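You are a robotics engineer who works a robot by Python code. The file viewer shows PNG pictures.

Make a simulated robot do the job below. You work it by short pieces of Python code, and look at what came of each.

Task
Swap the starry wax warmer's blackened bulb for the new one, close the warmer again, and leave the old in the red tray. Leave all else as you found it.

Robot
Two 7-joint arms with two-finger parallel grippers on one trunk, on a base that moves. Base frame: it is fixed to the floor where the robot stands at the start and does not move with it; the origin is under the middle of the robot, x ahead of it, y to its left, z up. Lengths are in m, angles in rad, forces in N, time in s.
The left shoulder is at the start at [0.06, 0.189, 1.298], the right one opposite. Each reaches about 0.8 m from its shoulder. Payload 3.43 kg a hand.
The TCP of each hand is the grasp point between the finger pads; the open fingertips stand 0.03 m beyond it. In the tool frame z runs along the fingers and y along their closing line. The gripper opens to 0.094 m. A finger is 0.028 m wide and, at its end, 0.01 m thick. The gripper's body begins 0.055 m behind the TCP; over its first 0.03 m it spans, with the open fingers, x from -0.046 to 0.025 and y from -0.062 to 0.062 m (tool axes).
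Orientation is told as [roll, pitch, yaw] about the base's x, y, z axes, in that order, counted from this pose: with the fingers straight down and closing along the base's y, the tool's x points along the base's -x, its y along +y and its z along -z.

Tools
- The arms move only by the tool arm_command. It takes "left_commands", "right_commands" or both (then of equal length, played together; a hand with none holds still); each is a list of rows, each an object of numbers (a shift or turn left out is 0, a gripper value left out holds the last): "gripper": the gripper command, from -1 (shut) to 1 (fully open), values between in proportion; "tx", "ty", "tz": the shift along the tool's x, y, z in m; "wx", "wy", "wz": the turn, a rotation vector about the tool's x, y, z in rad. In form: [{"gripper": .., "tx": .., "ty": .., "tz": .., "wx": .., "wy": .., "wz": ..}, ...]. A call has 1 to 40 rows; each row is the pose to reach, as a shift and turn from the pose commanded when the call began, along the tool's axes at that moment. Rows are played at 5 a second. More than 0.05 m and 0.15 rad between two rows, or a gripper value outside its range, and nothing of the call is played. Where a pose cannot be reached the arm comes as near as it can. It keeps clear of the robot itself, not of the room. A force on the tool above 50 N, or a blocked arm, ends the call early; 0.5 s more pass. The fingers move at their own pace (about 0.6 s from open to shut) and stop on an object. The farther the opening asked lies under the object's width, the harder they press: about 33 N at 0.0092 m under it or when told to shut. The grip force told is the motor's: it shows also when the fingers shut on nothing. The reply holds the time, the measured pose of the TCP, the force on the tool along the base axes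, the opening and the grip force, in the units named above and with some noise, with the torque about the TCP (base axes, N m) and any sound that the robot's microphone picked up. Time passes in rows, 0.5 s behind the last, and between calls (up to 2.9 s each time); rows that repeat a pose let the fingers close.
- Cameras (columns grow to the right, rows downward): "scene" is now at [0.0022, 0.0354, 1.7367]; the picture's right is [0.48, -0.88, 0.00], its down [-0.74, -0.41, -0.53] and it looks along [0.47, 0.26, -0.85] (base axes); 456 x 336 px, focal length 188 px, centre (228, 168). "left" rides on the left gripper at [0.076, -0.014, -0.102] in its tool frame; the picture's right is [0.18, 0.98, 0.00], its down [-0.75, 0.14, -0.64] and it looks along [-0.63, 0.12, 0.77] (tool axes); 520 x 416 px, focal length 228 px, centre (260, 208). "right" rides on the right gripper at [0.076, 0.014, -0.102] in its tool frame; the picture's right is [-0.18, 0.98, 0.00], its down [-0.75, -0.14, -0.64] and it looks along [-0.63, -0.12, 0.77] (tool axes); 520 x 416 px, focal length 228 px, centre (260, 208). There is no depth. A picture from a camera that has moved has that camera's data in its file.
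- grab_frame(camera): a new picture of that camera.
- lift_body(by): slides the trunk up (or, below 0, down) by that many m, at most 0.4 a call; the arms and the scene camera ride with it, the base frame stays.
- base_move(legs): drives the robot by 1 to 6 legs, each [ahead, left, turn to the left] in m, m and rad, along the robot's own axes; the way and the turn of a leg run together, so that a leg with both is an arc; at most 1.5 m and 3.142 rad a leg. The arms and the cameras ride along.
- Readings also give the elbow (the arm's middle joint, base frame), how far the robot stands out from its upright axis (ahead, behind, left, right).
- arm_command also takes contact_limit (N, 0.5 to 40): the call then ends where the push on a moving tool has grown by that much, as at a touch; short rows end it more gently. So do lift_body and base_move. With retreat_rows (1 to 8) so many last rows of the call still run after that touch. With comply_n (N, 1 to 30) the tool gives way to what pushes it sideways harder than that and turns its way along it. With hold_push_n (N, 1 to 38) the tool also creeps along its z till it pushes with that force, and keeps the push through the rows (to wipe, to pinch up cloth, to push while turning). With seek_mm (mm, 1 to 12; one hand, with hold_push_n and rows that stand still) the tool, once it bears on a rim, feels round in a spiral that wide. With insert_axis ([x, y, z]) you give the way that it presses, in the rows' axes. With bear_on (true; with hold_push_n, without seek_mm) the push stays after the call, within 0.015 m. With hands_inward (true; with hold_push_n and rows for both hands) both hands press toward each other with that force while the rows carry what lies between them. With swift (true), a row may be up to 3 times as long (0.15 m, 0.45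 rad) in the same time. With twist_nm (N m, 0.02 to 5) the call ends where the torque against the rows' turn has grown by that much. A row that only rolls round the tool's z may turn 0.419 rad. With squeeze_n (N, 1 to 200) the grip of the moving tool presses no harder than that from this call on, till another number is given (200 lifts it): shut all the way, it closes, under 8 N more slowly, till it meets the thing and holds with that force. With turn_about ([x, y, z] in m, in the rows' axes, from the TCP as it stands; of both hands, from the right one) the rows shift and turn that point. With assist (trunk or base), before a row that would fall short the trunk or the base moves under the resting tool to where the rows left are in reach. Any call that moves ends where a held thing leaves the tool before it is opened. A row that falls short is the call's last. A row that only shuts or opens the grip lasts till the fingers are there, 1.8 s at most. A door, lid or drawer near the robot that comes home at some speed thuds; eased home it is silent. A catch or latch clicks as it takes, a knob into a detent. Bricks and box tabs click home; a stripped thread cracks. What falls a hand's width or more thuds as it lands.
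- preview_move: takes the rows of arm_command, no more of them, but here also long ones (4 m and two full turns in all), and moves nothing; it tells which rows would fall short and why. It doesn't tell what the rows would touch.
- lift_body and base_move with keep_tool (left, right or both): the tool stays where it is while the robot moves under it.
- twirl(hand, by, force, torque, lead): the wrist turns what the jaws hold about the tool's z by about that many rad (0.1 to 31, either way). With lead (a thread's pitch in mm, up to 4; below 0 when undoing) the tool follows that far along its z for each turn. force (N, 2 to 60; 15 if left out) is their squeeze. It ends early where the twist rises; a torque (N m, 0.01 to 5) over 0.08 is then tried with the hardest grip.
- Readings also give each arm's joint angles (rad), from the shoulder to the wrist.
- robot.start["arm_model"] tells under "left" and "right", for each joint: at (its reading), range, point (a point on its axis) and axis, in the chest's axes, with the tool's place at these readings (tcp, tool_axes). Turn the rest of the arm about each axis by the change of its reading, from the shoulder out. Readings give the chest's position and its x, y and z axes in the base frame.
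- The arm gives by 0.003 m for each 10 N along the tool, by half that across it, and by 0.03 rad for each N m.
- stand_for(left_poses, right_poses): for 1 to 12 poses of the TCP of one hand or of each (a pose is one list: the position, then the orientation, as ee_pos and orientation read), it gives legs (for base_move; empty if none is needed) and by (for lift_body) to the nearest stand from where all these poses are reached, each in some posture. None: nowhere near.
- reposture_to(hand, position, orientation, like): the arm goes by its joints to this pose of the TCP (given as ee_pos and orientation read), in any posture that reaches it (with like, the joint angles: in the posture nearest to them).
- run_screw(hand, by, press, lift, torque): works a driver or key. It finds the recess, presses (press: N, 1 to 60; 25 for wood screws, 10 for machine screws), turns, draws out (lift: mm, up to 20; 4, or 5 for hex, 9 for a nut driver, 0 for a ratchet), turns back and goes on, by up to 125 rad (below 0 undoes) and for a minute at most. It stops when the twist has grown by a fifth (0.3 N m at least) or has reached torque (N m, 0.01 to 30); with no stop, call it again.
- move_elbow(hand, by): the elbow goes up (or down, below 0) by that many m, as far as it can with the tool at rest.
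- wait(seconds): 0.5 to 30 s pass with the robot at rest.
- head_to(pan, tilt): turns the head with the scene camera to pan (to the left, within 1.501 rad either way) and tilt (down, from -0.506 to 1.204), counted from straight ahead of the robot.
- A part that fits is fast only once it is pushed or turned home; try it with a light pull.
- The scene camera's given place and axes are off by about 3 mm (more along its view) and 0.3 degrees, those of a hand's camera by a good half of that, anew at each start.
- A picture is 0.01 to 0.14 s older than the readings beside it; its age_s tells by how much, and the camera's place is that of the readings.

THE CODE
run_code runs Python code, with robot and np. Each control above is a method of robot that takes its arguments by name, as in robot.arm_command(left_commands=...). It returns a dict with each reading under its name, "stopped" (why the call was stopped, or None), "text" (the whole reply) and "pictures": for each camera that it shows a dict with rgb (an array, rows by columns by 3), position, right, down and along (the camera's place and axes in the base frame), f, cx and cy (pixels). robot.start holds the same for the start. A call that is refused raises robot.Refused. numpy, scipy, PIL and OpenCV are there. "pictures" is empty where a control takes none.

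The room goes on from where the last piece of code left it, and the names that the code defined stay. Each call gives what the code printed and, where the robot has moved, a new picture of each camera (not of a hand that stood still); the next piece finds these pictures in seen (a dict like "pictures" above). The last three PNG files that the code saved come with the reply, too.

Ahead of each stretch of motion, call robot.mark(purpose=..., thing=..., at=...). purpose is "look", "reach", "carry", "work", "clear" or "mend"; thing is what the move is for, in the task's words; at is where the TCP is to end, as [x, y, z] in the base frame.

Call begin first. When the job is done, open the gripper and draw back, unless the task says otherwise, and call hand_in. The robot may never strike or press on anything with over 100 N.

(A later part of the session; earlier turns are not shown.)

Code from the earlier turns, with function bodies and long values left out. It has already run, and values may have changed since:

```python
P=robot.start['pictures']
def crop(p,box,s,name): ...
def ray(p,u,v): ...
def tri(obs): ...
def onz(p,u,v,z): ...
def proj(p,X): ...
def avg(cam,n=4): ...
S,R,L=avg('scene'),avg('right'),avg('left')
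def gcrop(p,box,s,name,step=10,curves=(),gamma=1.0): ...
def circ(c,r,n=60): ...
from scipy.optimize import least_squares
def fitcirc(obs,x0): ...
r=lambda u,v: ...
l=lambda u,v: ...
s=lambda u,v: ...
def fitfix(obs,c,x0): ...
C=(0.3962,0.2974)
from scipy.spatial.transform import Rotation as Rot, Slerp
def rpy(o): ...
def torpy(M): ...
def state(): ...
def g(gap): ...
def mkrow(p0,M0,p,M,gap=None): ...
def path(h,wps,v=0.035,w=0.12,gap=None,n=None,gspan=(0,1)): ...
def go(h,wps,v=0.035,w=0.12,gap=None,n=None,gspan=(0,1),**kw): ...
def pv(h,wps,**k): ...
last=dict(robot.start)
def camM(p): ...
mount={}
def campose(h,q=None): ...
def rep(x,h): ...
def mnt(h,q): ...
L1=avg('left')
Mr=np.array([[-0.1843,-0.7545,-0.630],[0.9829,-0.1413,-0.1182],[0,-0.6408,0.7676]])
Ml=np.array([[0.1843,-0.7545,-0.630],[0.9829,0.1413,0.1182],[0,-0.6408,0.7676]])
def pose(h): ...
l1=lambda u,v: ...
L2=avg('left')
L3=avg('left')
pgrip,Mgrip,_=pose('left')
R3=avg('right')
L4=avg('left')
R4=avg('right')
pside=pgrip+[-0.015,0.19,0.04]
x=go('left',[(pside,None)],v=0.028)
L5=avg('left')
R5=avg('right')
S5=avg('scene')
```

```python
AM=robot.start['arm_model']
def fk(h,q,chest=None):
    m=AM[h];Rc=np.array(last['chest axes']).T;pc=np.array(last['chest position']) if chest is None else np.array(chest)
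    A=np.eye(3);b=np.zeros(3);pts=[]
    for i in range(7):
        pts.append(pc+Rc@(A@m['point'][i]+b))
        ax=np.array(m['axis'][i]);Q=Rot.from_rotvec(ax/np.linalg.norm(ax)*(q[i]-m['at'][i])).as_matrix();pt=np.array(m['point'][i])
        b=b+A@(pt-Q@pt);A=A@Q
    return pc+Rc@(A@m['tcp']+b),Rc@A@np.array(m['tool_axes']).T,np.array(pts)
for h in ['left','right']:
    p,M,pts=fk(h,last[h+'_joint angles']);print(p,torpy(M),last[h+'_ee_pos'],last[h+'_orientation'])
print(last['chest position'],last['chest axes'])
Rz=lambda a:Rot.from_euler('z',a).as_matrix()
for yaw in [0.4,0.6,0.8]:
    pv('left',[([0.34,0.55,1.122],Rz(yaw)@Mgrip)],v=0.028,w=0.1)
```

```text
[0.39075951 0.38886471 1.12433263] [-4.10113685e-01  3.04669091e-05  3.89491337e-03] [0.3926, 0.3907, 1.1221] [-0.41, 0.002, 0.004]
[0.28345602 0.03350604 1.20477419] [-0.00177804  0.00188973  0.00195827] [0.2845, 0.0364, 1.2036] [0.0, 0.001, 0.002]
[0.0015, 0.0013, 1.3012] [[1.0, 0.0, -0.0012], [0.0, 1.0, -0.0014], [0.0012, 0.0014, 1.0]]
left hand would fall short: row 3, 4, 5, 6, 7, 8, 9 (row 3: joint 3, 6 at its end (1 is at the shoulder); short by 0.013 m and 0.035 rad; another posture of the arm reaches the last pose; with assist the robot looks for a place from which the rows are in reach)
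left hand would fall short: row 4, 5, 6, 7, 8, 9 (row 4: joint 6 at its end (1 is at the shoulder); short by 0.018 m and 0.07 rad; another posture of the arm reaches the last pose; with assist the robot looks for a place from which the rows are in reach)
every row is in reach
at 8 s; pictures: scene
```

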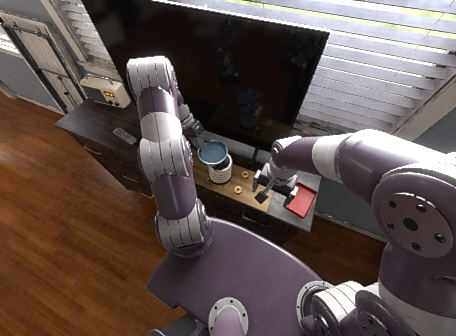

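```python
def go(h,wps,v=0.035,w=0.12,gap=None,n=None,gspan=(0,1),**kw):
    rows=path(h,wps,v,w,gap,n,gspan)
    t=robot.preview_move(**{h+'_commands':rows})['text']
    if 'every row is in reach' not in t: raise Exception(t)
    x=robot.arm_command(**{h+'_commands':rows},**kw);rep(x,h);return x
pside=np.array([0.34,0.55,1.122]);Mside=Rz(0.82)@Mgrip
robot.mark(purpose='carry',thing="wax warmer's dish",at=pside.tolist())
x=go('left',[(pside,Mside)],v=0.028,w=0.1)
L5=avg('left');R5=avg('right');S5=avg('scene')
gcrop(L5,(0,0,300,260),3.5,'a.png',step=20,gamma=0.7)
gcrop(R5,(400,90,520,210),8,'b.png',gamma=0.7)
gcrop(S5,(195,135,265,200),14,'c.png',gamma=0.7)
```

```text
t 10.2 stopped None {'ee_pos': [0.3401, 0.5519, 1.1204], 'orientation': [-0.416, 0.006, 0.825], 'wrist_force': [-0.1, -0.1, -1.2], 'wrist_torque': [0.15, 0.1, 0.02], 'finger_gap': 0.0064, 'finger_force': 32.9, 'joint angles': [1.087, 0.799, 0.103, 1.482, 0.503, 0.939, -0.6], 'elbow': [0.1766, 0.4212, 1.4825]}
  > left joints allow a turn about the tool's z of: [2.269, -3.491]
at 10 s; pictures: scene, left, a.png, b.png, c.png
```

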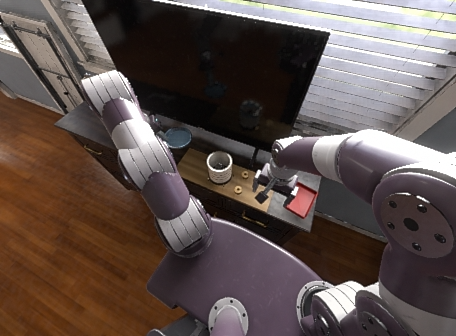

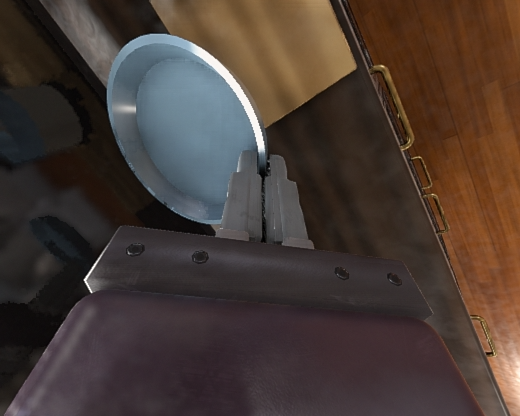

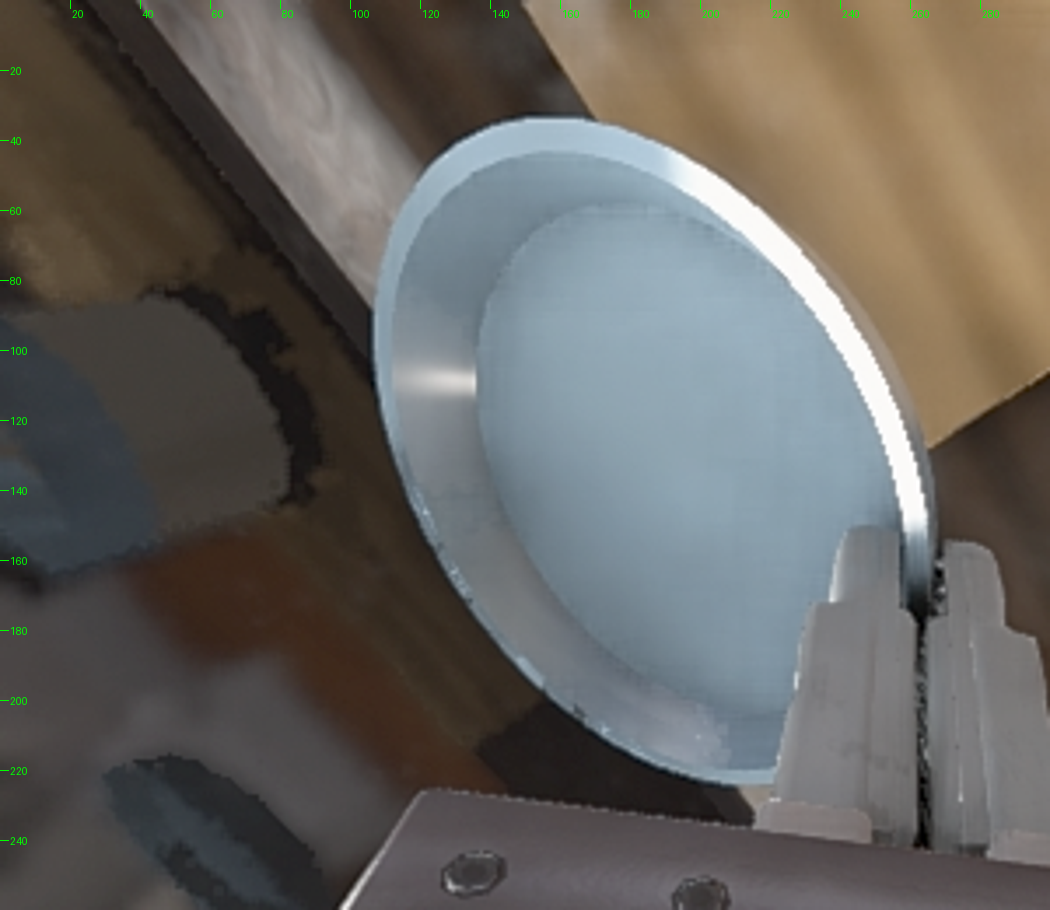

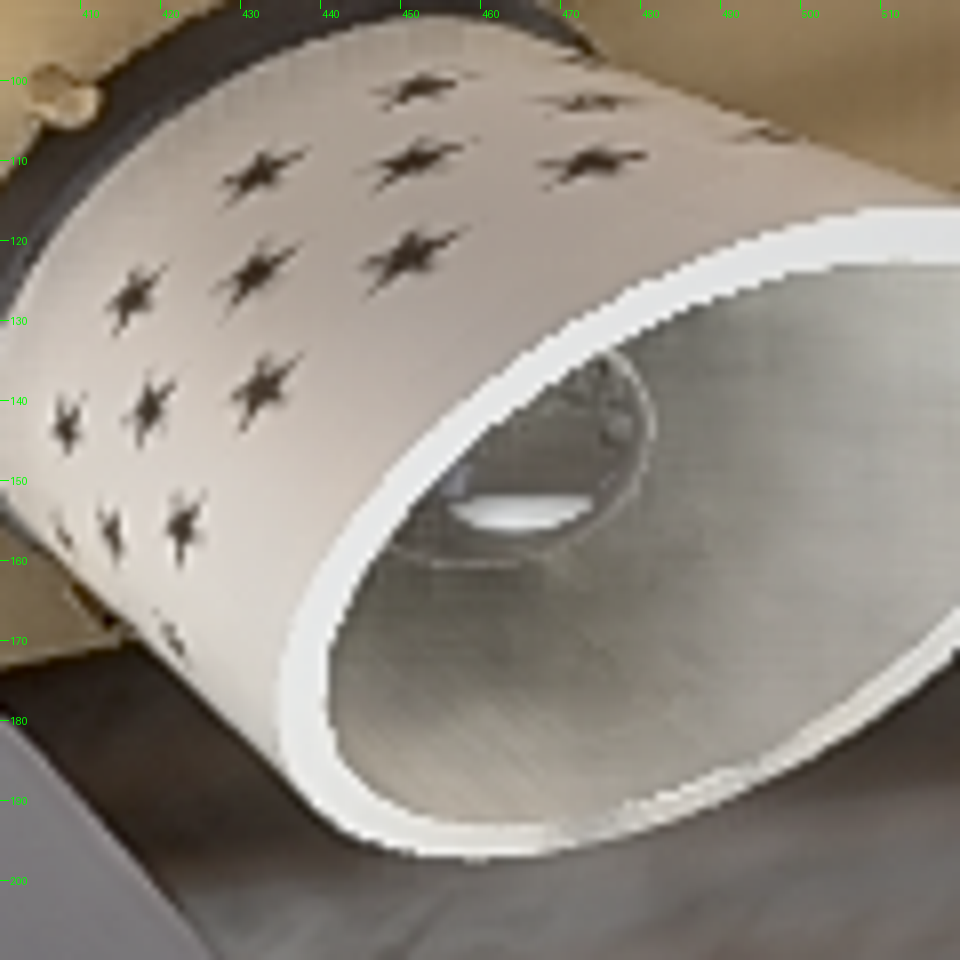

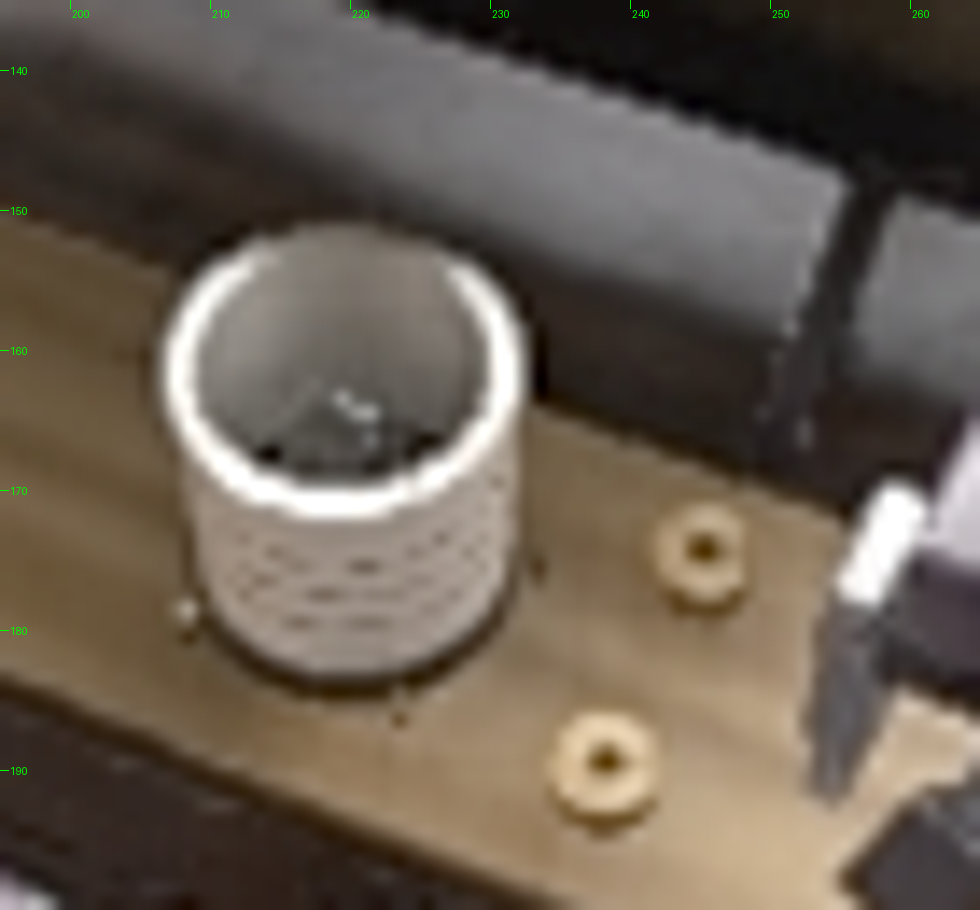

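```python
r5=lambda u,v:(R5,400+u/8,90+v/8); s5=lambda u,v:(S5,195+u/14,135+v/14); l4=lambda u,v:(L4,100+u/3.5,v/3.5)
print('outer',fitcirc([r5(279,700),r5(300,780),r5(370,840),r5(470,857),r5(600,842),r5(750,790),r5(900,700),r5(310,590),r5(420,450),r5(560,330),r5(700,255),r5(880,207),s5(162,365),s5(340,520),s5(528,370),s5(345,220),s5(220,478),s5(470,470),l4(400,179),l4(490,200),l4(580,275),l4(630,375),l4(647,470)],[.4,.3,1.05,.05]))
print('inner',fitcirc([r5(328,690),r5(345,760),r5(400,808),r5(490,825),r5(600,812),r5(750,760),r5(900,665),r5(360,590),r5(470,450),r5(600,352),r5(740,287),r5(880,262),s5(198,365),s5(340,488),s5(490,370),l4(440,217),l4(510,245),l4(575,320),l4(610,400),l4(617,480)],[.4,.3,1.05,.05]))
def fitsph(obs,x0,fix=None):
    def f(x):
        out=[]
        for p,u,v in obs:
            o,d=ray(p,u,v);w=x[:3]-o;t=w@d
            out.append((np.linalg.norm(w-t*d)-x[3])/t*p['f'])
        if fix is not None: out+= [1e4*(x[k]-val) for k,val in fix.items()]
        return out
    res=least_squares(f,x0);return np.round(res.x,4),np.round(res.fun,1)
ob5=[r5(390,548),r5(470,568),r5(560,553),r5(620,510),r5(655,440),r5(645,380),r5(615,348)]
print(fitsph(ob5,[.396,.297,1.01,.02],{0:.3962}))
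l1=lambda u,v:(L1,u/3,v/3)
nb=[l1(272,500),l1(290,477),l1(315,470),l1(285,528),l1(318,538),l1(345,527),l1(356,505),(P['left'],0/12,160+637/12),(P['left'],100/12,160+622/12),(P['left'],185/12,160+560/12),(P['left'],213/12,160+470/12),(P['left'],0/12,160+335/12),(P['right'],240+330/12,200+485/12),(P['right'],240+542/12,200+462/12),(P['right'],240+355/12,200+410/12),(P['right'],240+505/12,200+395/12)]
print('new',fitsph(nb,[.6,.015,.956,.02]))
robot.mark(purpose='reach',thing="blackened bulb",at=[C[0],C[1],1.035])
Mw=rpy([0,0,0.0])
x=go('right',[([C[0]-0.02,C[1]-0.05,1.16],Mw),([C[0],C[1],1.11],Mw)],gap=0.056)
R6=avg('right');gcrop(R6,(160,50,380,260),5,'a.png',gamma=0.7)
```

```text
outer (array([0.3954, 0.296 , 1.053 , 0.0532]), array([-0.8, -1.1, -0.7, -0.6,  0.1,  1. ,  1.6, -0.3,  0. ,  1.6,  2.3,
        2.7,  0.7,  1.5,  1.3,  0.2,  1. ,  1.1, -0.9, -1.5, -1.3, -1.2,
        0.8]))
inner (array([0.3945, 0.2963, 1.0538, 0.0464]), array([-0.4, -0.5, -0.4, -0.4, -0.2,  0.6,  1.3, -0.3,  0.5,  1.3,  1.8,
        1.8, -0.4,  0.4,  0.3, -1.1, -0.6, -1.2, -0.3,  0.6]))
(array([0.3962, 0.3038, 1.0047, 0.0206]), array([ 0. , -0.1,  0.2,  0. , -0.1, -0. ,  0.1, -0. ]))
new (array([0.5922, 0.0157, 0.9625, 0.0214]), array([ 0.5, -0.4,  0. ,  0.6,  0. , -0.4,  0.2, -0.6,  0. ,  0.2,  0.6,
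        0.2, -0.5, -0.6,  0.1,  0.2]))
Traceback (most recent call last):
  File "code16", line 21, in <module>
    x=go('right',[([C[0]-0.02,C[1]-0.05,1.16],Mw),([C[0],C[1],1.11],Mw)],gap=0.056)
  File "code15", line 5, in go
    if 'every row is in reach' not in t: raise Exception(t)
                                         ^^^^^^^^^^^^^^^^^^
Exception: right hand would fall short: row 7, 8, 9, 10, 11 (row 7: joint 6 at its end (1 is at the shoulder); short by 0.025 m and 0.0 rad; no clear posture reaches the last pose from here; it does with the base 0.071 m ahead and 0.071 to the left; it does with the tool turned by [0.262, 0.0, 0.0] rad about the base axes; with assist the robot looks for a place from which the rows are in reach)
at 10 s; pictures: scene
```

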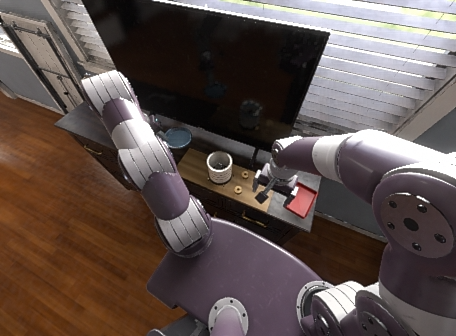

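```python
def ik(h,p,M,q0=None,dz=0,marg=0.02):
    q0=np.array(last[h+'_joint angles'] if q0 is None else q0);rg=np.array(AM[h]['range']);lo,hi=rg[:,0]+marg,rg[:,1]-marg
    ch=np.array(last['chest position'])+[0,0,dz]
    def f(q):
        a,B,_=fk(h,q,ch);return np.concatenate([a-p,0.3*Rot.from_matrix(B@M.T).as_rotvec(),0.001*(q-q0)])
    r_=least_squares(f,np.clip(q0,lo+1e-4,hi-1e-4),bounds=(lo,hi));return np.round(r_.x,3),round(float(np.linalg.norm(r_.fun[:6])),4)
print(last['trunk travel left (down, up)'])
for dz in [0,0.06,0.11]:
    for p in [[.396,.297,1.03],[.396,.297,1.11],[.396,.297,1.15],[.593,.016,.985],[.593,.016,1.05],[.45,-.09,.97]]:
        print(dz,p,ik('right',np.array(p),Mw,dz=dz))
poses=[[.396,.297,1.03,0,0,0],[.396,.297,1.15,0,0,0],[.593,.016,.985,0,0,0],[.593,.016,1.05,0,0,0],[.45,-.09,.97,0,0,0]]
print(robot.stand_for(right_poses=poses)['text'])
print(last['stands out'])
for uv in [(222,32),(290,12),(190,3)]: print('base edge',onz(P['right'],*uv,0.15),onz(P['right'],*uv,0.25))
print('sideboard foot',onz(P['right'],231,63,0.0))
```

```text
[-0.873, 0.117]
0 [0.396, 0.297, 1.03] (array([-9.640e-01,  1.417e+00, -2.150e-01,  9.410e-01,  1.000e-03,
        9.400e-01,  9.630e-01]), 0.0231)
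0 [0.396, 0.297, 1.11] (array([-9.640e-01,  1.207e+00, -2.150e-01,  1.115e+00,  1.000e-03,
        9.400e-01,  9.630e-01]), 0.036)
0 [0.396, 0.297, 1.15] (array([-9.640e-01,  1.111e+00, -2.150e-01,  1.184e+00,  1.000e-03,
        9.400e-01,  9.630e-01]), 0.0457)
0 [0.593, 0.016, 0.985] (array([-3.65e-01,  1.52e+00, -2.14e-01,  8.76e-01,  1.00e-03,  9.40e-01,
        3.65e-01]), 0.0079)
0 [0.593, 0.016, 1.05] (array([-3.650e-01,  1.334e+00, -2.150e-01,  1.046e+00,  1.000e-03,
        9.400e-01,  3.640e-01]), 0.0138)
0 [0.45, -0.09, 0.97] (array([-0.246,  0.839,  0.442,  1.521,  0.002,  0.34 ,  0.244]), 0.0)
0.06 [0.396, 0.297, 1.03] (array([-9.640e-01,  1.588e+00, -2.150e-01,  7.780e-01,  1.000e-03,
        9.400e-01,  9.630e-01]), 0.0204)
0.06 [0.396, 0.297, 1.11] (array([-9.640e-01,  1.362e+00, -2.150e-01,  9.890e-01,  1.000e-03,
        9.400e-01,  9.630e-01]), 0.0254)
0.06 [0.396, 0.297, 1.15] (array([-9.640e-01,  1.257e+00, -2.150e-01,  1.076e+00,  1.000e-03,
        9.400e-01,  9.630e-01]), 0.0319)
0.06 [0.593, 0.016, 0.985] (array([-3.650e-01,  1.706e+00, -2.140e-01,  6.880e-01,  1.000e-03,
        9.400e-01,  3.650e-01]), 0.0096)
0.06 [0.593, 0.016, 1.05] (array([-3.650e-01,  1.505e+00, -2.140e-01,  8.900e-01,  1.000e-03,
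        9.400e-01,  3.650e-01]), 0.008)
0.06 [0.45, -0.09, 0.97] (array([-0.246,  1.021,  0.44 ,  1.408,  0.003,  0.272,  0.243]), 0.0)
0.11 [0.396, 0.297, 1.03] (array([-9.64e-01,  1.74e+00, -2.15e-01,  6.23e-01,  1.00e-03,  9.40e-01,
        9.63e-01]), 0.0238)
0.11 [0.396, 0.297, 1.11] (array([-9.640e-01,  1.501e+00, -2.150e-01,  8.630e-01,  1.000e-03,
        9.400e-01,  9.630e-01]), 0.021)
0.11 [0.396, 0.297, 1.15] (array([-9.640e-01,  1.389e+00, -2.150e-01,  9.650e-01,  1.000e-03,
        9.400e-01,  9.630e-01]), 0.0242)
0.11 [0.593, 0.016, 0.985] (array([-3.650e-01,  1.867e+00, -2.150e-01,  5.130e-01,  1.000e-03,
        9.400e-01,  3.650e-01]), 0.0176)
0.11 [0.593, 0.016, 1.05] (array([-3.650e-01,  1.658e+00, -2.140e-01,  7.370e-01,  1.000e-03,
        9.400e-01,  3.650e-01]), 0.0084)
0.11 [0.45, -0.09, 0.97] (array([-0.246,  1.193,  0.408,  1.301,  0.003,  0.239,  0.243]), 0.0)
legs: [[0.0, 0.075, 0.0], [0.0, 0.0, 0.524]]
by: 0.0
[0.373, 0.23, 0.656, 0.279]
base edge [ 0.2241 -0.1087  0.15  ] [ 0.2228 -0.0949  0.25  ]
base edge [0.2136 0.1661 0.15  ] [0.2133 0.1561 0.25  ]
base edge [ 0.1184 -0.2023  0.15  ] [ 0.1262 -0.1805  0.25  ]
sideboard foot [ 0.3494 -0.1207  0.    ]
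at 10 s; pictures: scene
```

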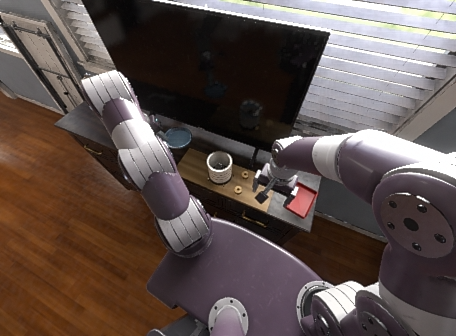

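```python
np.set_printoptions(suppress=True,precision=4,linewidth=150)
for sh in [[0,0.12,0],[0.0,0.15,0],[0.015,0.14,0]]:
    sh=np.array(sh);print(sh)
    for p in [[.396,.297,1.03],[.396,.297,1.15],[.593,.016,.985],[.593,.016,1.05],[.45,-.09,.97]]:
        print(p,ik('right',np.array(p)-sh,Mw))
    for dz in [0,0.04]: print('left',ik('left',pgrip+[0,0,dz]-sh,Mgrip))
print('handle',tri([(P['right'],130+520/3,40+92/3),(P['scene'],170+515/7,120+680/7)]))
for uv in [(345,38),(420,40),(160,12)]: print(onz(P['left'],*uv,0.918))
gcrop(S5,(60,90,330,290),4,'a.png',step=20,gamma=0.55)
```

```text
[0.   0.12 0.  ]
[0.396, 0.297, 1.03] (array([-0.825,  0.982,  0.207,  1.232,  0.001,  0.72 ,  0.825]), 0.0)
[0.396, 0.297, 1.15] (array([-0.825,  0.8  ,  0.071,  1.33 ,  0.001,  0.94 ,  0.825]), 0.0)
[0.593, 0.016, 0.985] (array([-0.156,  1.288,  0.075,  0.933,  0.001,  0.846,  0.156]), 0.0)
[0.593, 0.016, 1.05] (array([-0.156,  1.129,  0.083,  1.011,  0.001,  0.919,  0.156]), 0.0)
[0.45, -0.09, 0.97] (array([ 0.056,  0.809,  0.469,  1.557,  0.002,  0.306, -0.058]), 0.0)
left (array([ 0.384,  0.564,  0.319,  1.867,  0.646,  0.666, -0.943]), 0.0)
left (array([ 0.384,  0.487,  0.255,  1.91 ,  0.58 ,  0.745, -0.857]), 0.0)
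[0.   0.15 0.  ]
[0.396, 0.297, 1.03] (array([-0.783,  0.904,  0.259,  1.331,  0.001,  0.648,  0.782]), 0.0)
[0.396, 0.297, 1.15] (array([-0.782,  0.68 ,  0.192,  1.384,  0.001,  0.885,  0.782]), 0.0)
[0.593, 0.016, 0.985] (array([-0.101,  1.268,  0.088,  0.958,  0.001,  0.827,  0.1  ]), 0.0)
[0.593, 0.016, 1.05] (array([-0.101,  1.11 ,  0.095,  1.035,  0.001,  0.902,  0.1  ]), 0.0)
[0.45, -0.09, 0.97] (array([ 0.132,  0.816,  0.464,  1.547,  0.002,  0.315, -0.134]), 0.0)
left (array([ 0.305,  0.532,  0.347,  1.893,  0.708,  0.629, -0.93 ]), 0.0)
left (array([ 0.305,  0.457,  0.276,  1.942,  0.631,  0.706, -0.831]), 0.0)
[0.015 0.14  0.   ]
[0.396, 0.297, 1.03] (array([-0.82 ,  0.892,  0.266,  1.345,  0.001,  0.637,  0.819]), 0.0)
[0.396, 0.297, 1.15] (array([-0.82 ,  0.669,  0.195,  1.401,  0.001,  0.876,  0.819]), 0.0)
[0.593, 0.016, 0.985] (array([-0.123,  1.2  ,  0.136,  1.041,  0.001,  0.765,  0.122]), 0.0)
[0.593, 0.016, 1.05] (array([-0.123,  1.046,  0.134,  1.116,  0.001,  0.846,  0.122]), 0.0)
[0.45, -0.09, 0.97] (array([ 0.111,  0.776,  0.5  ,  1.597,  0.003,  0.268, -0.113]), 0.0)
left (array([ 0.346,  0.503,  0.369,  1.927,  0.709,  0.618, -0.978]), 0.0)
left (array([ 0.346,  0.43 ,  0.287,  1.982,  0.629,  0.697, -0.877]), 0.0)
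handle (array([0.2982, 0.112 , 0.8081]), [0.0045, 0.0045])
[0.2854 0.4998 0.918 ]
[0.2706 0.5892 0.918 ]
[0.3018 0.2846 0.918 ]
at 10 s; pictures: a.png
```

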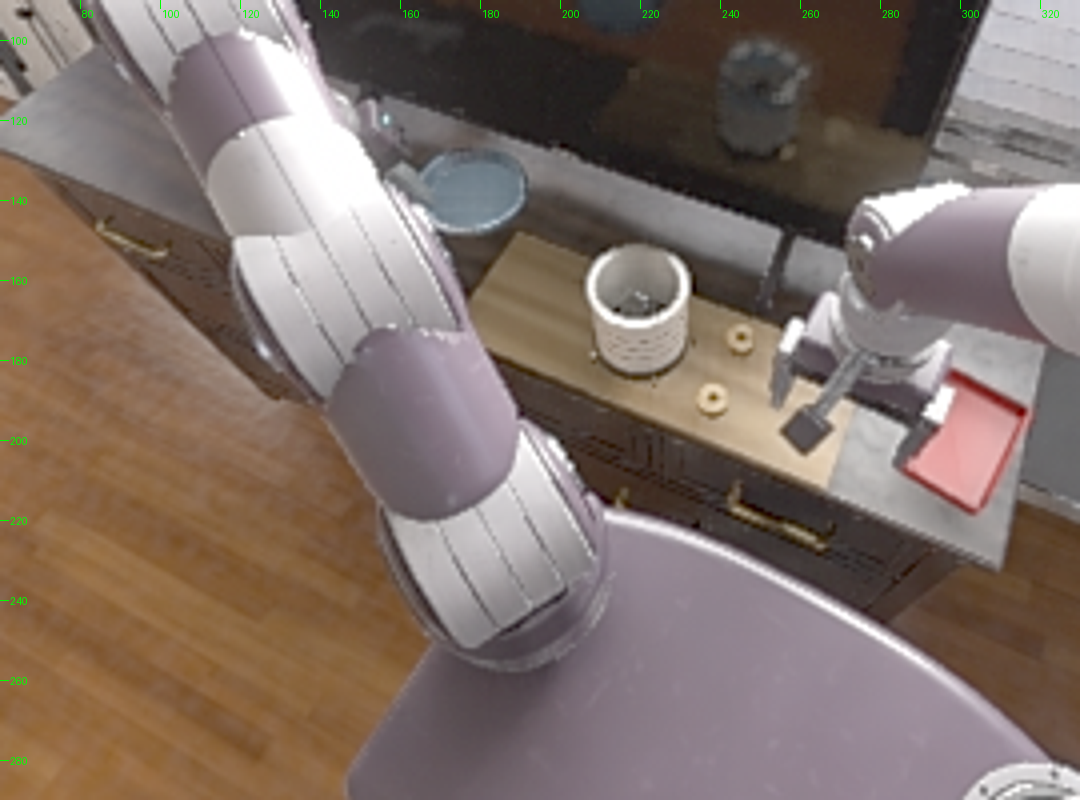

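```python
robot.mark(purpose='reach',thing="blackened bulb",at=[C[0],C[1],1.025])
x=robot.base_move(legs=[[0,0.14,0]]);rep(x,'right');print(x['robot x, y, heading'],x['left_ee_pos'],x['left_finger_gap'])
R6=avg('right');S6=avg('scene')
gcrop(R6,(140,40,460,260),3.5,'a.png',step=20,gamma=0.7,curves=[circ([*C,1.052],.054),circ([*C,1.052],.047),circ([0.3599,0.1788,0.9457],.0184,20)])
gcrop(S6,(200,130,370,260),6,'b.png',step=20,gamma=0.7)
```

```text
t 12.2 stopped None {'ee_pos': [0.2856, 0.1736, 1.2027], 'orientation': [0.0, 0.001, 0.0], 'wrist_force': [-0.3, -0.1, 0.2], 'wrist_torque': [0.02, 0.0, 0.0], 'finger_gap': 0.0939, 'finger_force': 0.1, 'joint angles': [-0.78, 0.089, 0.333, 2.002, 0.002, 0.717, 0.778], 'elbow': [0.141, 0.0289, 1.5904]}
[-0.0012, 0.1386, -0.005] [0.3419, 0.6895, 1.1218] 0.0064
at 12 s; pictures: scene, right, left, a.png, b.png
```

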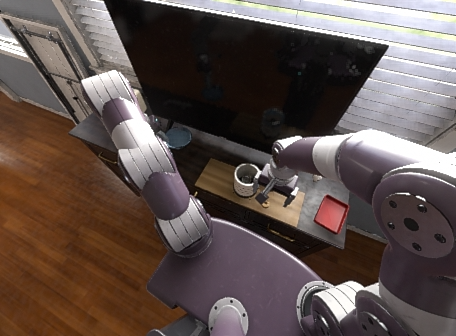

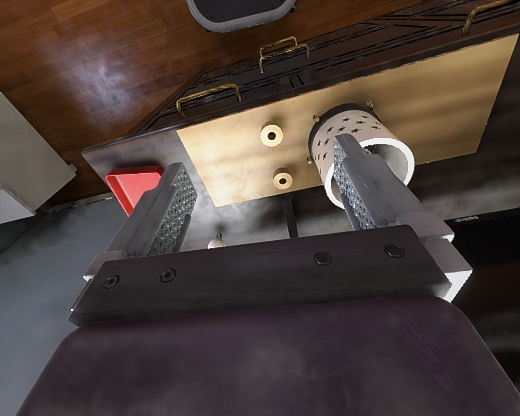

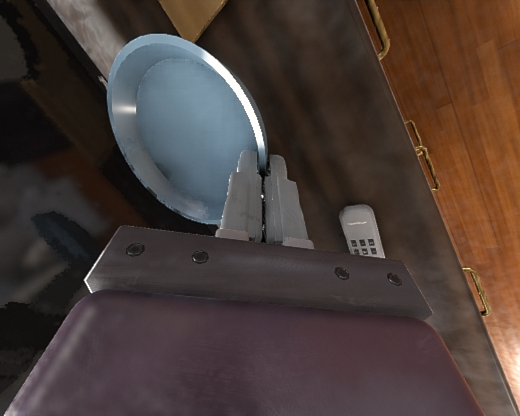

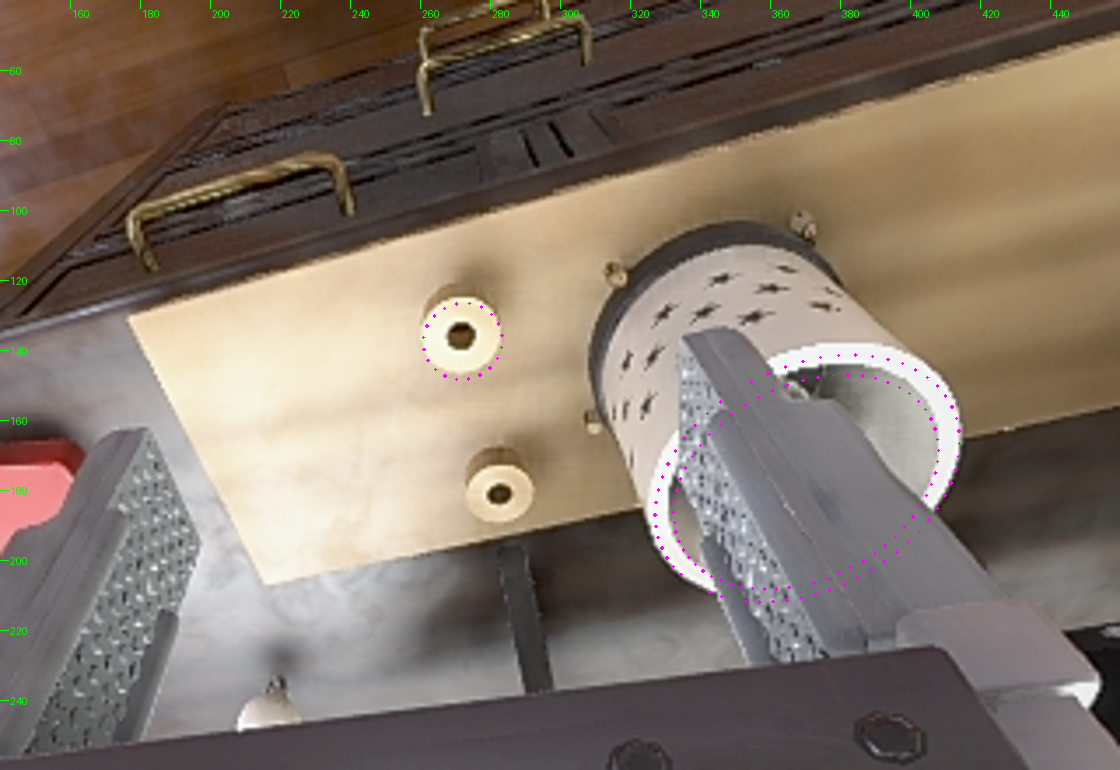

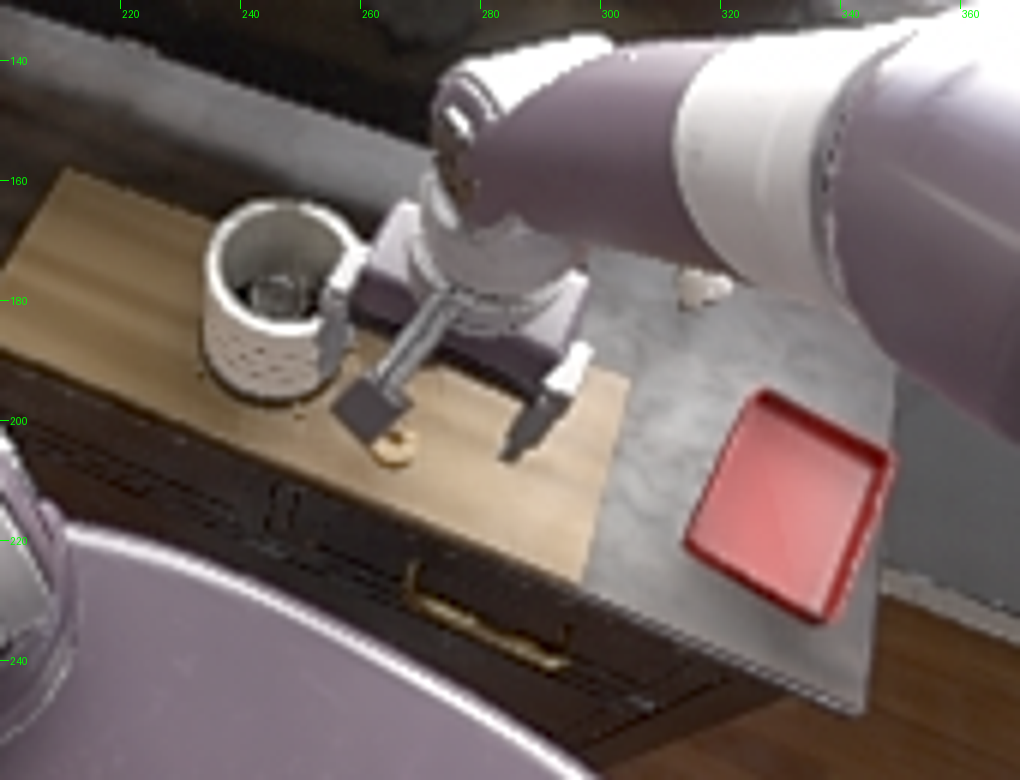

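```python
x=go('right',[([C[0]-0.025,C[1]-0.025,1.15],Mw),([C[0],C[1],1.11],Mw)],gap=0.056)
R7=avg('right');print(pose('right')[0],torpy(pose('right')[1]))
gcrop(R7,(160,40,380,250),5,'a.png',gamma=0.7,curves=[circ([*C,1.052],.054),circ([*C,1.052],.047),circ([*C,1.01],.021,20)])
```

```text
t 14.8 stopped None {'ee_pos': [0.3964, 0.296, 1.1119], 'orientation': [-0.001, 0.005, -0.004], 'wrist_force': [0.8, -0.1, 0.1], 'wrist_torque': [0.0, -0.03, -0.03], 'finger_gap': 0.0573, 'finger_force': 0.1, 'joint angles': [-0.796, 0.74, 0.241, 1.342, 0.003, 0.819, 0.794], 'elbow': [0.241, 0.1363, 1.4752]}
  > right joints allow a turn about the tool's z of: [2.094, -3.665]
[0.3969 0.2959 1.1115] [-0.0008  0.0031 -0.0033]
at 15 s; pictures: scene, right, a.png
```

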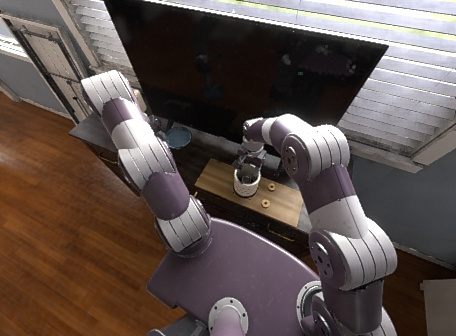

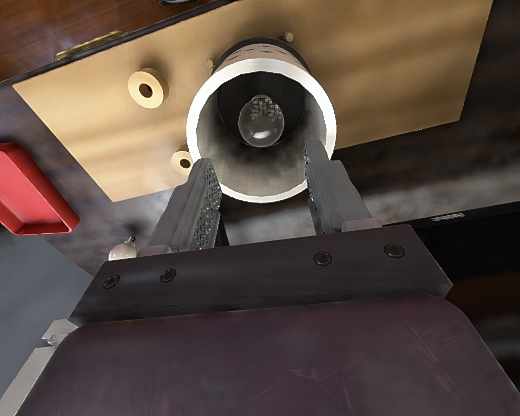

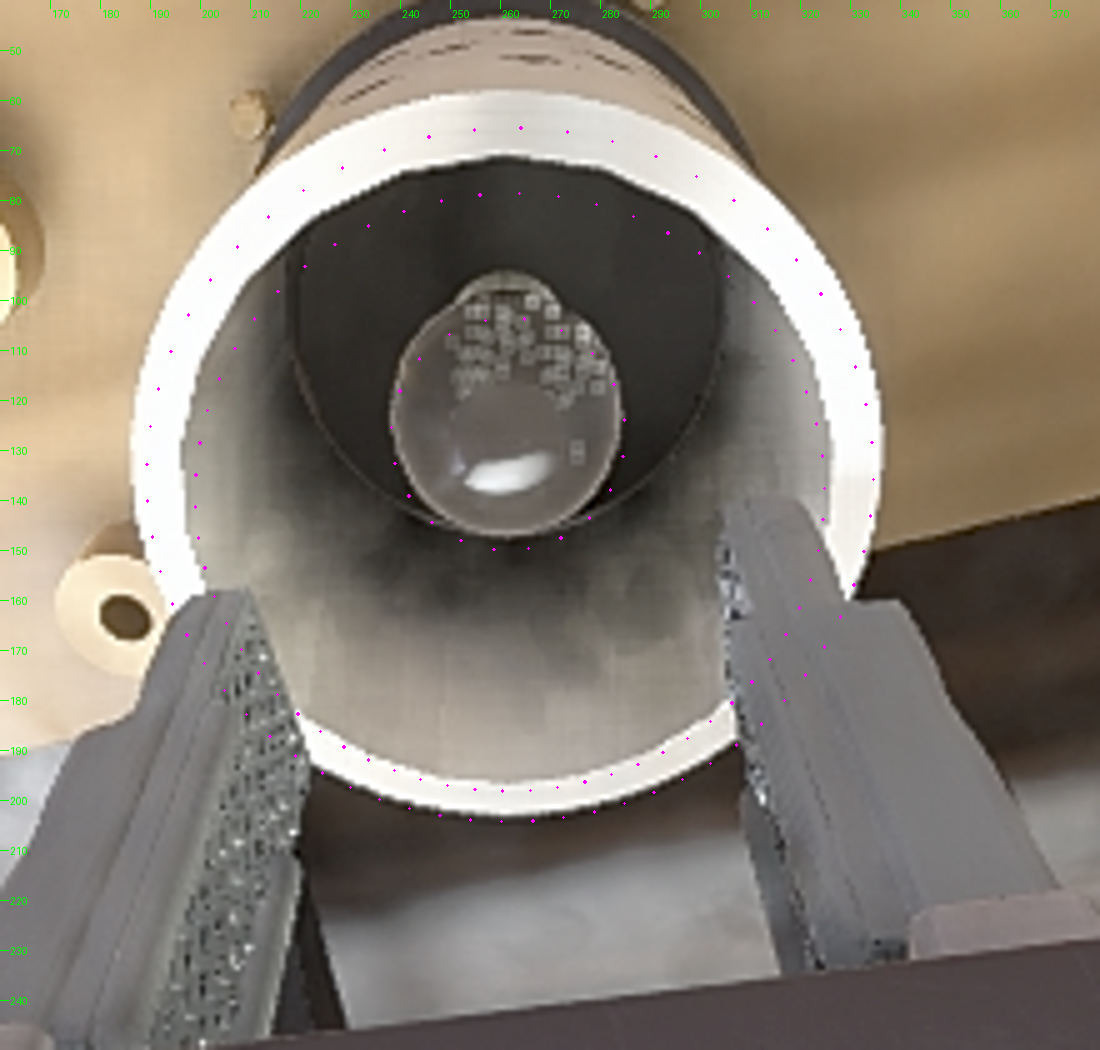

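```python
r7=lambda u,v:(R7,160+u/5,40+v/5); r6=lambda u,v:(R6,140+u/3.5,40+v/3.5)
o7=[r7(131,460),r7(150,340),r7(220,212),r7(330,127),r7(510,88),r7(680,127),r7(800,225),r7(868,340),r7(884,440),r7(870,555),r7(720,752),r7(620,802),r7(510,817),r7(400,803),r7(320,772),r7(150,570)]
i7=[r7(181,460),r7(200,360),r7(310,222),r7(405,172),r7(505,156),r7(605,170),r7(695,212),r7(812,345),r7(833,450),r7(715,712),r7(620,765),r7(510,783),r7(400,767),r7(310,720),r7(198,570)]
o6=[r6(648,510),r6(660,460),r6(680,575),r6(780,355),r6(850,341),r6(920,360),r6(962,425),r6(945,495)]
o5=[r5(279,700),r5(300,780),r5(370,840),r5(470,857),r5(600,842),r5(750,790),r5(900,700),r5(310,590),r5(420,450),r5(560,330),r5(700,255),r5(880,207)]
print(fitcirc(o7+o6,[.4,.3,1.05,.05]));print(fitcirc(o7+o6+o5,[.4,.3,1.05,.05]))
b7=[r7(390,415),r7(402,355),r7(402,475),r7(445,522),r7(505,539),r7(565,522),r7(608,475),r7(623,415),r7(608,352)]
print(fitsph(b7+ob5,[.396,.297,1.01,.02]))
for rr in [.020,.021,.022]:print(fitsph(b7,[.396,.297,1.01,.02],{3:rr})[0])
gcrop(R7,(170,130,350,230),6,'a.png',step=5,gamma=0.8)
gcrop(R6,(150,120,370,230),5,'b.png',step=5,gamma=0.8)
```

```text
(array([0.3944, 0.2973, 1.0502, 0.0562]), array([-0.3, -0.3,  0.4,  0.5, -0. ,  0.1, -0.3,  0.2, -0.1,  0.2, -0.2,  0.4, -0.1,  0.1,  0.4, -0.2, -0.1, -0.2, -0.1,  0. ,  0.1, -0.4, -0.4,
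       -0.2]))
(array([0.3929, 0.2974, 1.0533, 0.0551]), array([-0.5, -0.6,  0.2,  0.3, -0.2,  0. , -0.3,  0.3, -0. ,  0.3, -0.1,  0.5, -0.1,  0. ,  0.3, -0.4,  1.3,  1.3,  0.5,  1.2,  0.8, -0.3, -1. ,
       -1.1, -0.6, -0.7, -0.3, -0.3,  0. ,  0.5,  0.5, -0.7, -1.1, -0.2,  0.1,  0.1]))
(array([0.3917, 0.2977, 1.0111, 0.0206]), array([-0.2,  0.1,  0.2,  0.1, -0.1, -0. , -0. ,  0. ,  0.1, -0.2, -0.2,  0.2,  0.1, -0.1, -0.1, -0.2]))
[0.3895 0.2981 1.0173 0.02  ]
[0.3929 0.2975 1.0075 0.021 ]
[0.3963 0.2969 0.9976 0.022 ]
at 15 s; pictures: a.png, b.png
```

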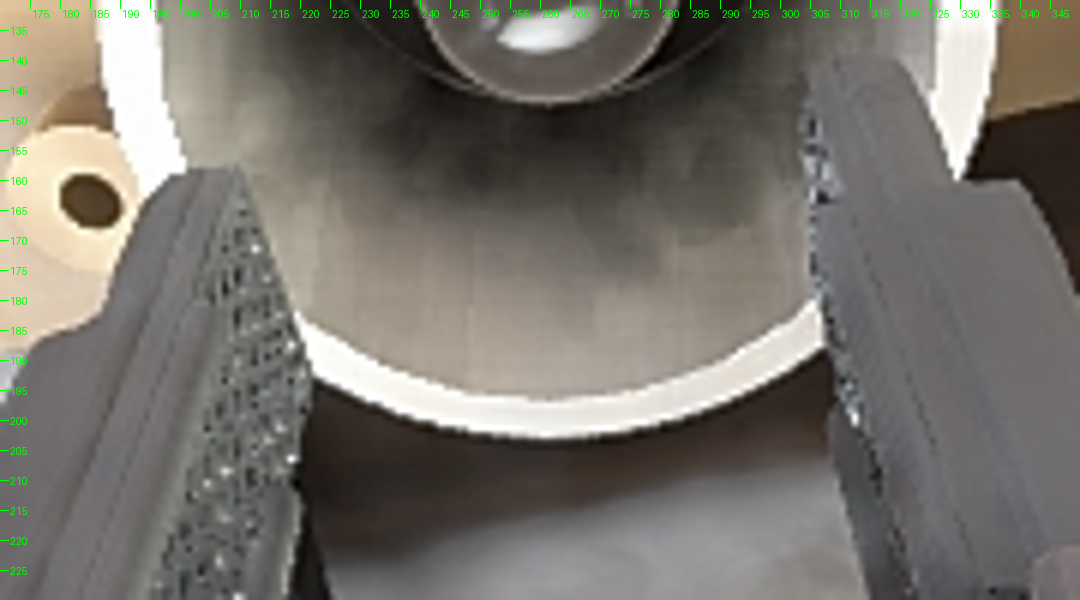

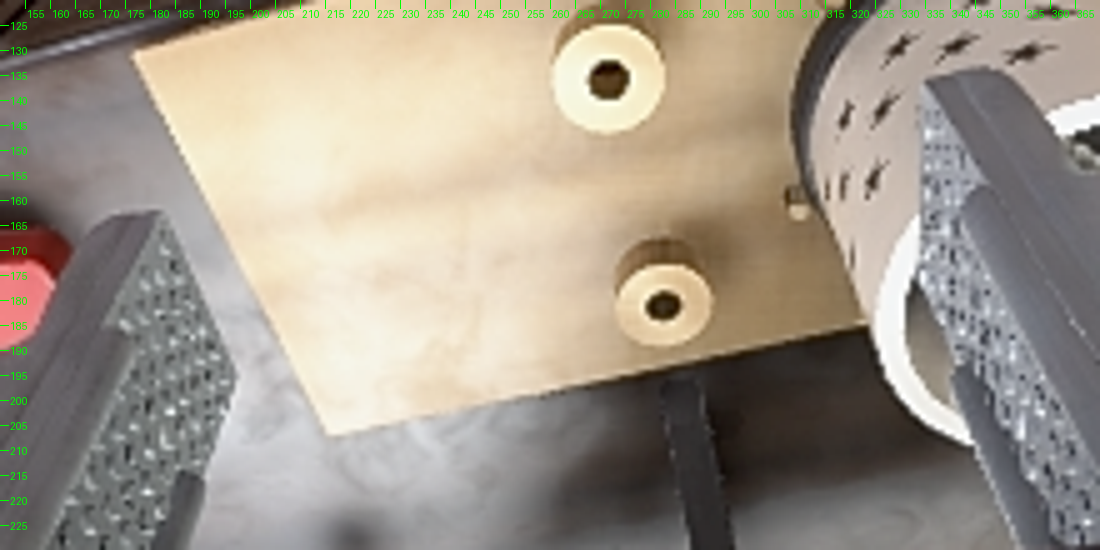

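```python
CT=dict(position=mount['right'][0],right=Mr[:,0],down=Mr[:,1],along=Mr[:,2],f=R7['f'],cx=260,cy=208)
def f(x):
    out=[]
    for uv,y,k in [((182.3,162.5),-.047,0),((333.8,136),.047,0),((197.3,196),-.047,1),((333.5,174),.047,1),((209.3,157.8),-.02865,0),((304.5,141.3),.02865,0),((222,192),-.02865,1)]:
        out+=list(proj(CT,[x[k],y+x[2],x[3]])-uv)
    return out
r_=least_squares(f,[.014,-.014,0,.03]);print(r_.x,r_.fun)
CTL=dict(position=mount['left'][0],right=Ml[:,0],down=Ml[:,1],along=Ml[:,2],f=R7['f'],cx=260,cy=208)
def f(x):
    out=[]
    for uv,y,k in [((334,165),.047,0),((319,197),.047,1),((187,141),-.047,0)]:
        out+=list(proj(CTL,[x[k],y+x[2],x[3]])-uv)
    return out
r_=least_squares(f,[.014,-.014,0,.03]);print(r_.x,r_.fun)
for cam,pts in [(CT,[(111.3,281.5),(168,275.3),(322.8,258.3),(394.5,250.5)]),(CTL,[(135.4,249.5),(200.6,256.8),(342,273),(394.7,279.3)])]:
    q=[]
    for uv in pts:
        o,d=ray(cam,*uv);q.append(o+d*(0.025-o[0])/d[0])
    print(np.array(q))
```

```text
[ 0.0161 -0.0103  0.0001  0.0264] [-0.2563  0.0908  0.8908 -0.1159 -0.2073 -0.301   0.2835  0.454   0.653  -0.0921 -1.5926  0.1448  0.2632 -0.2131]
[ 0.0116 -0.0148 -0.0002  0.0306] [-0.5194  0.5934  0.4302  0.1913  0.1225 -0.7085]
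[[ 0.025  -0.0401 -0.0641]
 [ 0.025  -0.0221 -0.0642]
 [ 0.025   0.0215 -0.0644]
 [ 0.025   0.0393 -0.0645]]
[[ 0.025  -0.0372 -0.0638]
 [ 0.025  -0.0207 -0.0638]
 [ 0.025   0.0192 -0.0638]
 [ 0.025   0.0356 -0.0638]]
at 15 s; pictures: none, as the robot has not moved
```

```python
corr={'right':np.array([-0.0029,-0.0001,0.0036]),'left':np.array([0.0016,0.0002,-0.0006])}
def fix(p,h):
    if p.get('fixed'):return p
    t,M=campose(h,p);p['tcp']=t;p['M']=M;p['position']=np.array(p['position'])+M@corr[h];p['fixed']=True;return p
for q in [R,R5,R6,R7]:fix(q,'right')
for q in [L,L1,L2,L3,L4,L5]:fix(q,'left')
CT['position']=mount['right'][0]+corr['right'];CTL['position']=mount['left'][0]+corr['left']
def shot(h,n=4): return fix(avg(h,n),h)
B=np.array([0.3953,0.2975,1.023])
x=go('right',[([B[0],B[1],1.085],Mw),(B,Mw)],v=0.02,gap=0.053,contact_limit=5)
R8=shot('right');print(R8['tcp'],torpy(R8['M']))
gcrop(R8,(130,40,400,280),4,'a.png',gamma=0.7,curves=[circ([*B[:2],1.05],.055),circ([*B[:2],1.05],.048)])
```

```text
t 18.7 stopped None {'ee_pos': [0.3932, 0.2981, 1.0221], 'orientation': [-0.001, 0.0, 0.006], 'wrist_force': [-0.7, 0.4, 0.1], 'wrist_torque': [-0.01, -0.03, -0.02], 'finger_gap': 0.0545, 'finger_force': 0.1, 'joint angles': [-0.808, 0.909, 0.302, 1.272, 0.0, 0.656, 0.799], 'elbow': [0.2578, 0.1584, 1.4217]}
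  > right joints allow a turn about the tool's z of: [2.094, -3.665]
[0.3941 0.2992 1.0219] [-0.0014  0.0007  0.0044]
at 19 s; pictures: scene, right, a.png
```

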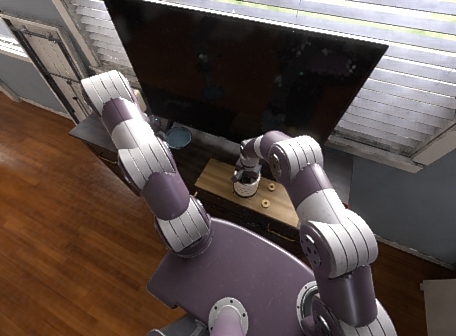

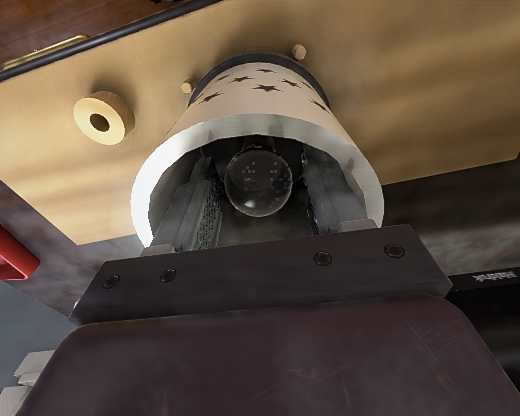

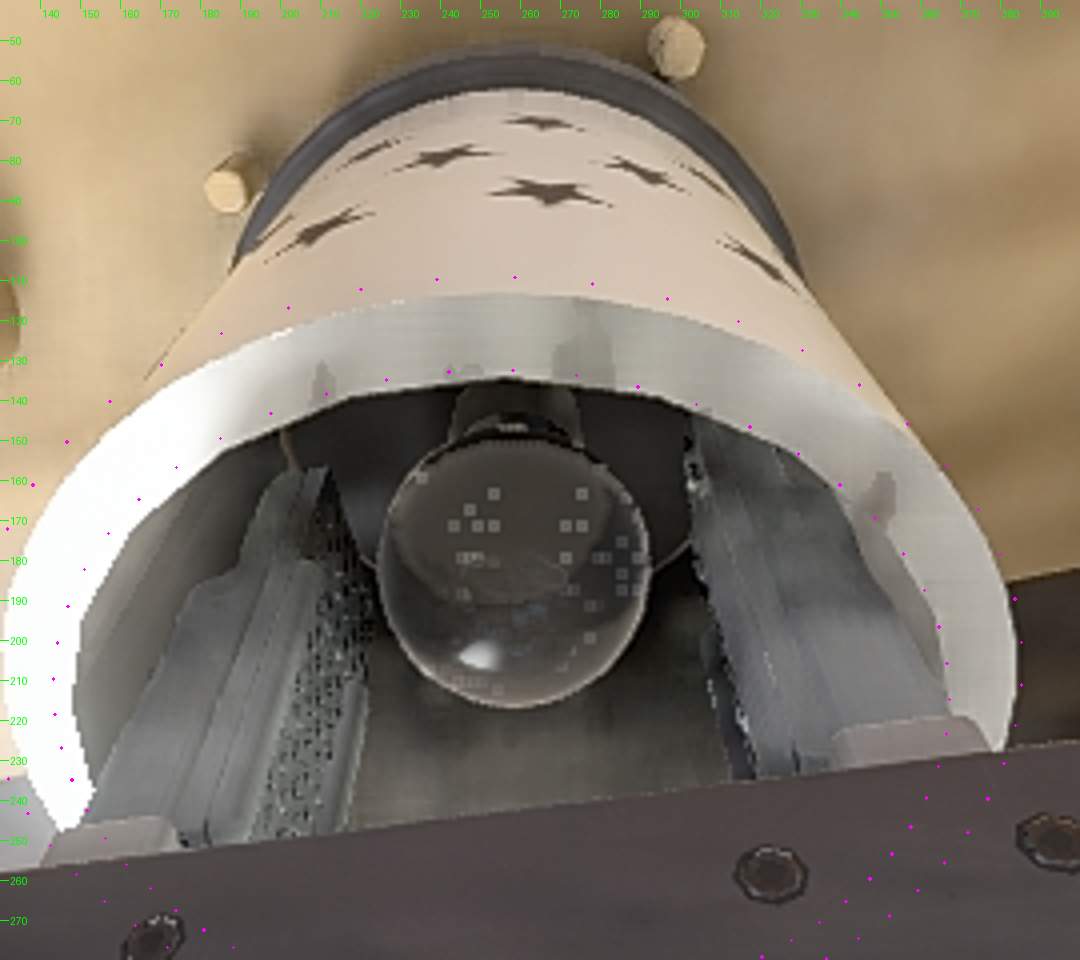

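```python
r8=lambda u,v:(R8,130+u/4,40+v/4)
bp=[(377,570),(390,505),(425,462),(392,635),(440,688),(515,709),(590,686),(637,630),(652,568),(637,505),(600,460)]
b8=[r8(*a) for a in bp]
op=[(2,640),(35,520),(120,410),(270,333),(400,300),(510,293),(650,306),(790,350),(900,420),(980,530),(1017,650),(1008,730),(15,750),(50,820)]
o8=[r8(*a) for a in op]
sph=fitsph(b7+b8,[.396,.297,1.01,.02]);print(sph, R8['M'].T@(sph[0][:3]-R8['tcp']))
c_=fitcirc(o7+o8,[.396,.297,1.05,.05]);print(c_, R8['M'].T@(c_[0][:3]-R8['tcp']))
for rr in [.020,.0205,.021,.0215,.022]:print(fitsph([(CT,o[1],o[2]) for o in b8],[0,0,.01,.02],{3:rr})[0])
```

```text
(array([0.3957, 0.2981, 1.0055, 0.0206]), array([ 0.7,  1.2,  0.9,  0.4, -0.2, -0.4, -0.6, -0.5, -0.1, -0.9, -0.3, -0.4, -0.5, -0. ,  0.1,  0.3, -0. ,  0.3,  0.3,  0.1])) [-0.0016 -0.0011  0.0164]
(array([0.3973, 0.2977, 1.0478, 0.0555]), array([ 0.7,  0.9,  1.7,  1.7,  1. ,  0.8,  0. ,  0.3, -0.2, -0.1, -0.6,  0.1, -0.2,  0.1,  0.7,  0.7, -1. , -0.5,  0.7, -0.9, -1. , -1.1, -0.4,
        0.5,  1. , -0.4,  0.2, -0.1, -0.4, -0.4])) [-0.0032 -0.0015 -0.0259]
[ 0.0002 -0.0004  0.0133  0.02  ]
[-0.0016 -0.0008  0.0161  0.0205]
[-0.0034 -0.0012  0.0189  0.021 ]
[-0.0052 -0.0015  0.0217  0.0215]
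[-0.007  -0.0019  0.0245  0.022 ]
at 19 s; pictures: none, as the robot has not moved
```

```python
robot.mark(purpose='work',thing="blackened bulb",at=[0.3957,0.298,1.022])
x=robot.arm_command(right_commands=[dict(tx=-0.0018,ty=-0.001,gripper=g(0.05)),dict(tx=-0.0018,ty=-0.001,gripper=-1)],squeeze_n=12);rep(x,'right')
R9=shot('right');print(R9['tcp'],torpy(R9['M']));S9=avg('scene')
gcrop(R9,(130,40,400,280),4,'a.png',gamma=0.7)
```

```text
t 20.5 stopped None {'ee_pos': [0.3957, 0.2969, 1.0222], 'orientation': [-0.001, 0.002, 0.006], 'wrist_force': [-3.0, 0.5, 0.1], 'wrist_torque': [0.04, 0.03, 0.0], 'finger_gap': 0.0395, 'finger_force': 9.8, 'joint angles': [-0.801, 0.915, 0.298, 1.267, 0.0, 0.661, 0.792], 'elbow': [0.259, 0.1532, 1.4198]}
  > right joints allow a turn about the tool's z of: [2.094, -3.665]
[0.3948 0.2984 1.0223] [-0.0025  0.0003  0.0042]
at 21 s; pictures: scene, right, a.png
```

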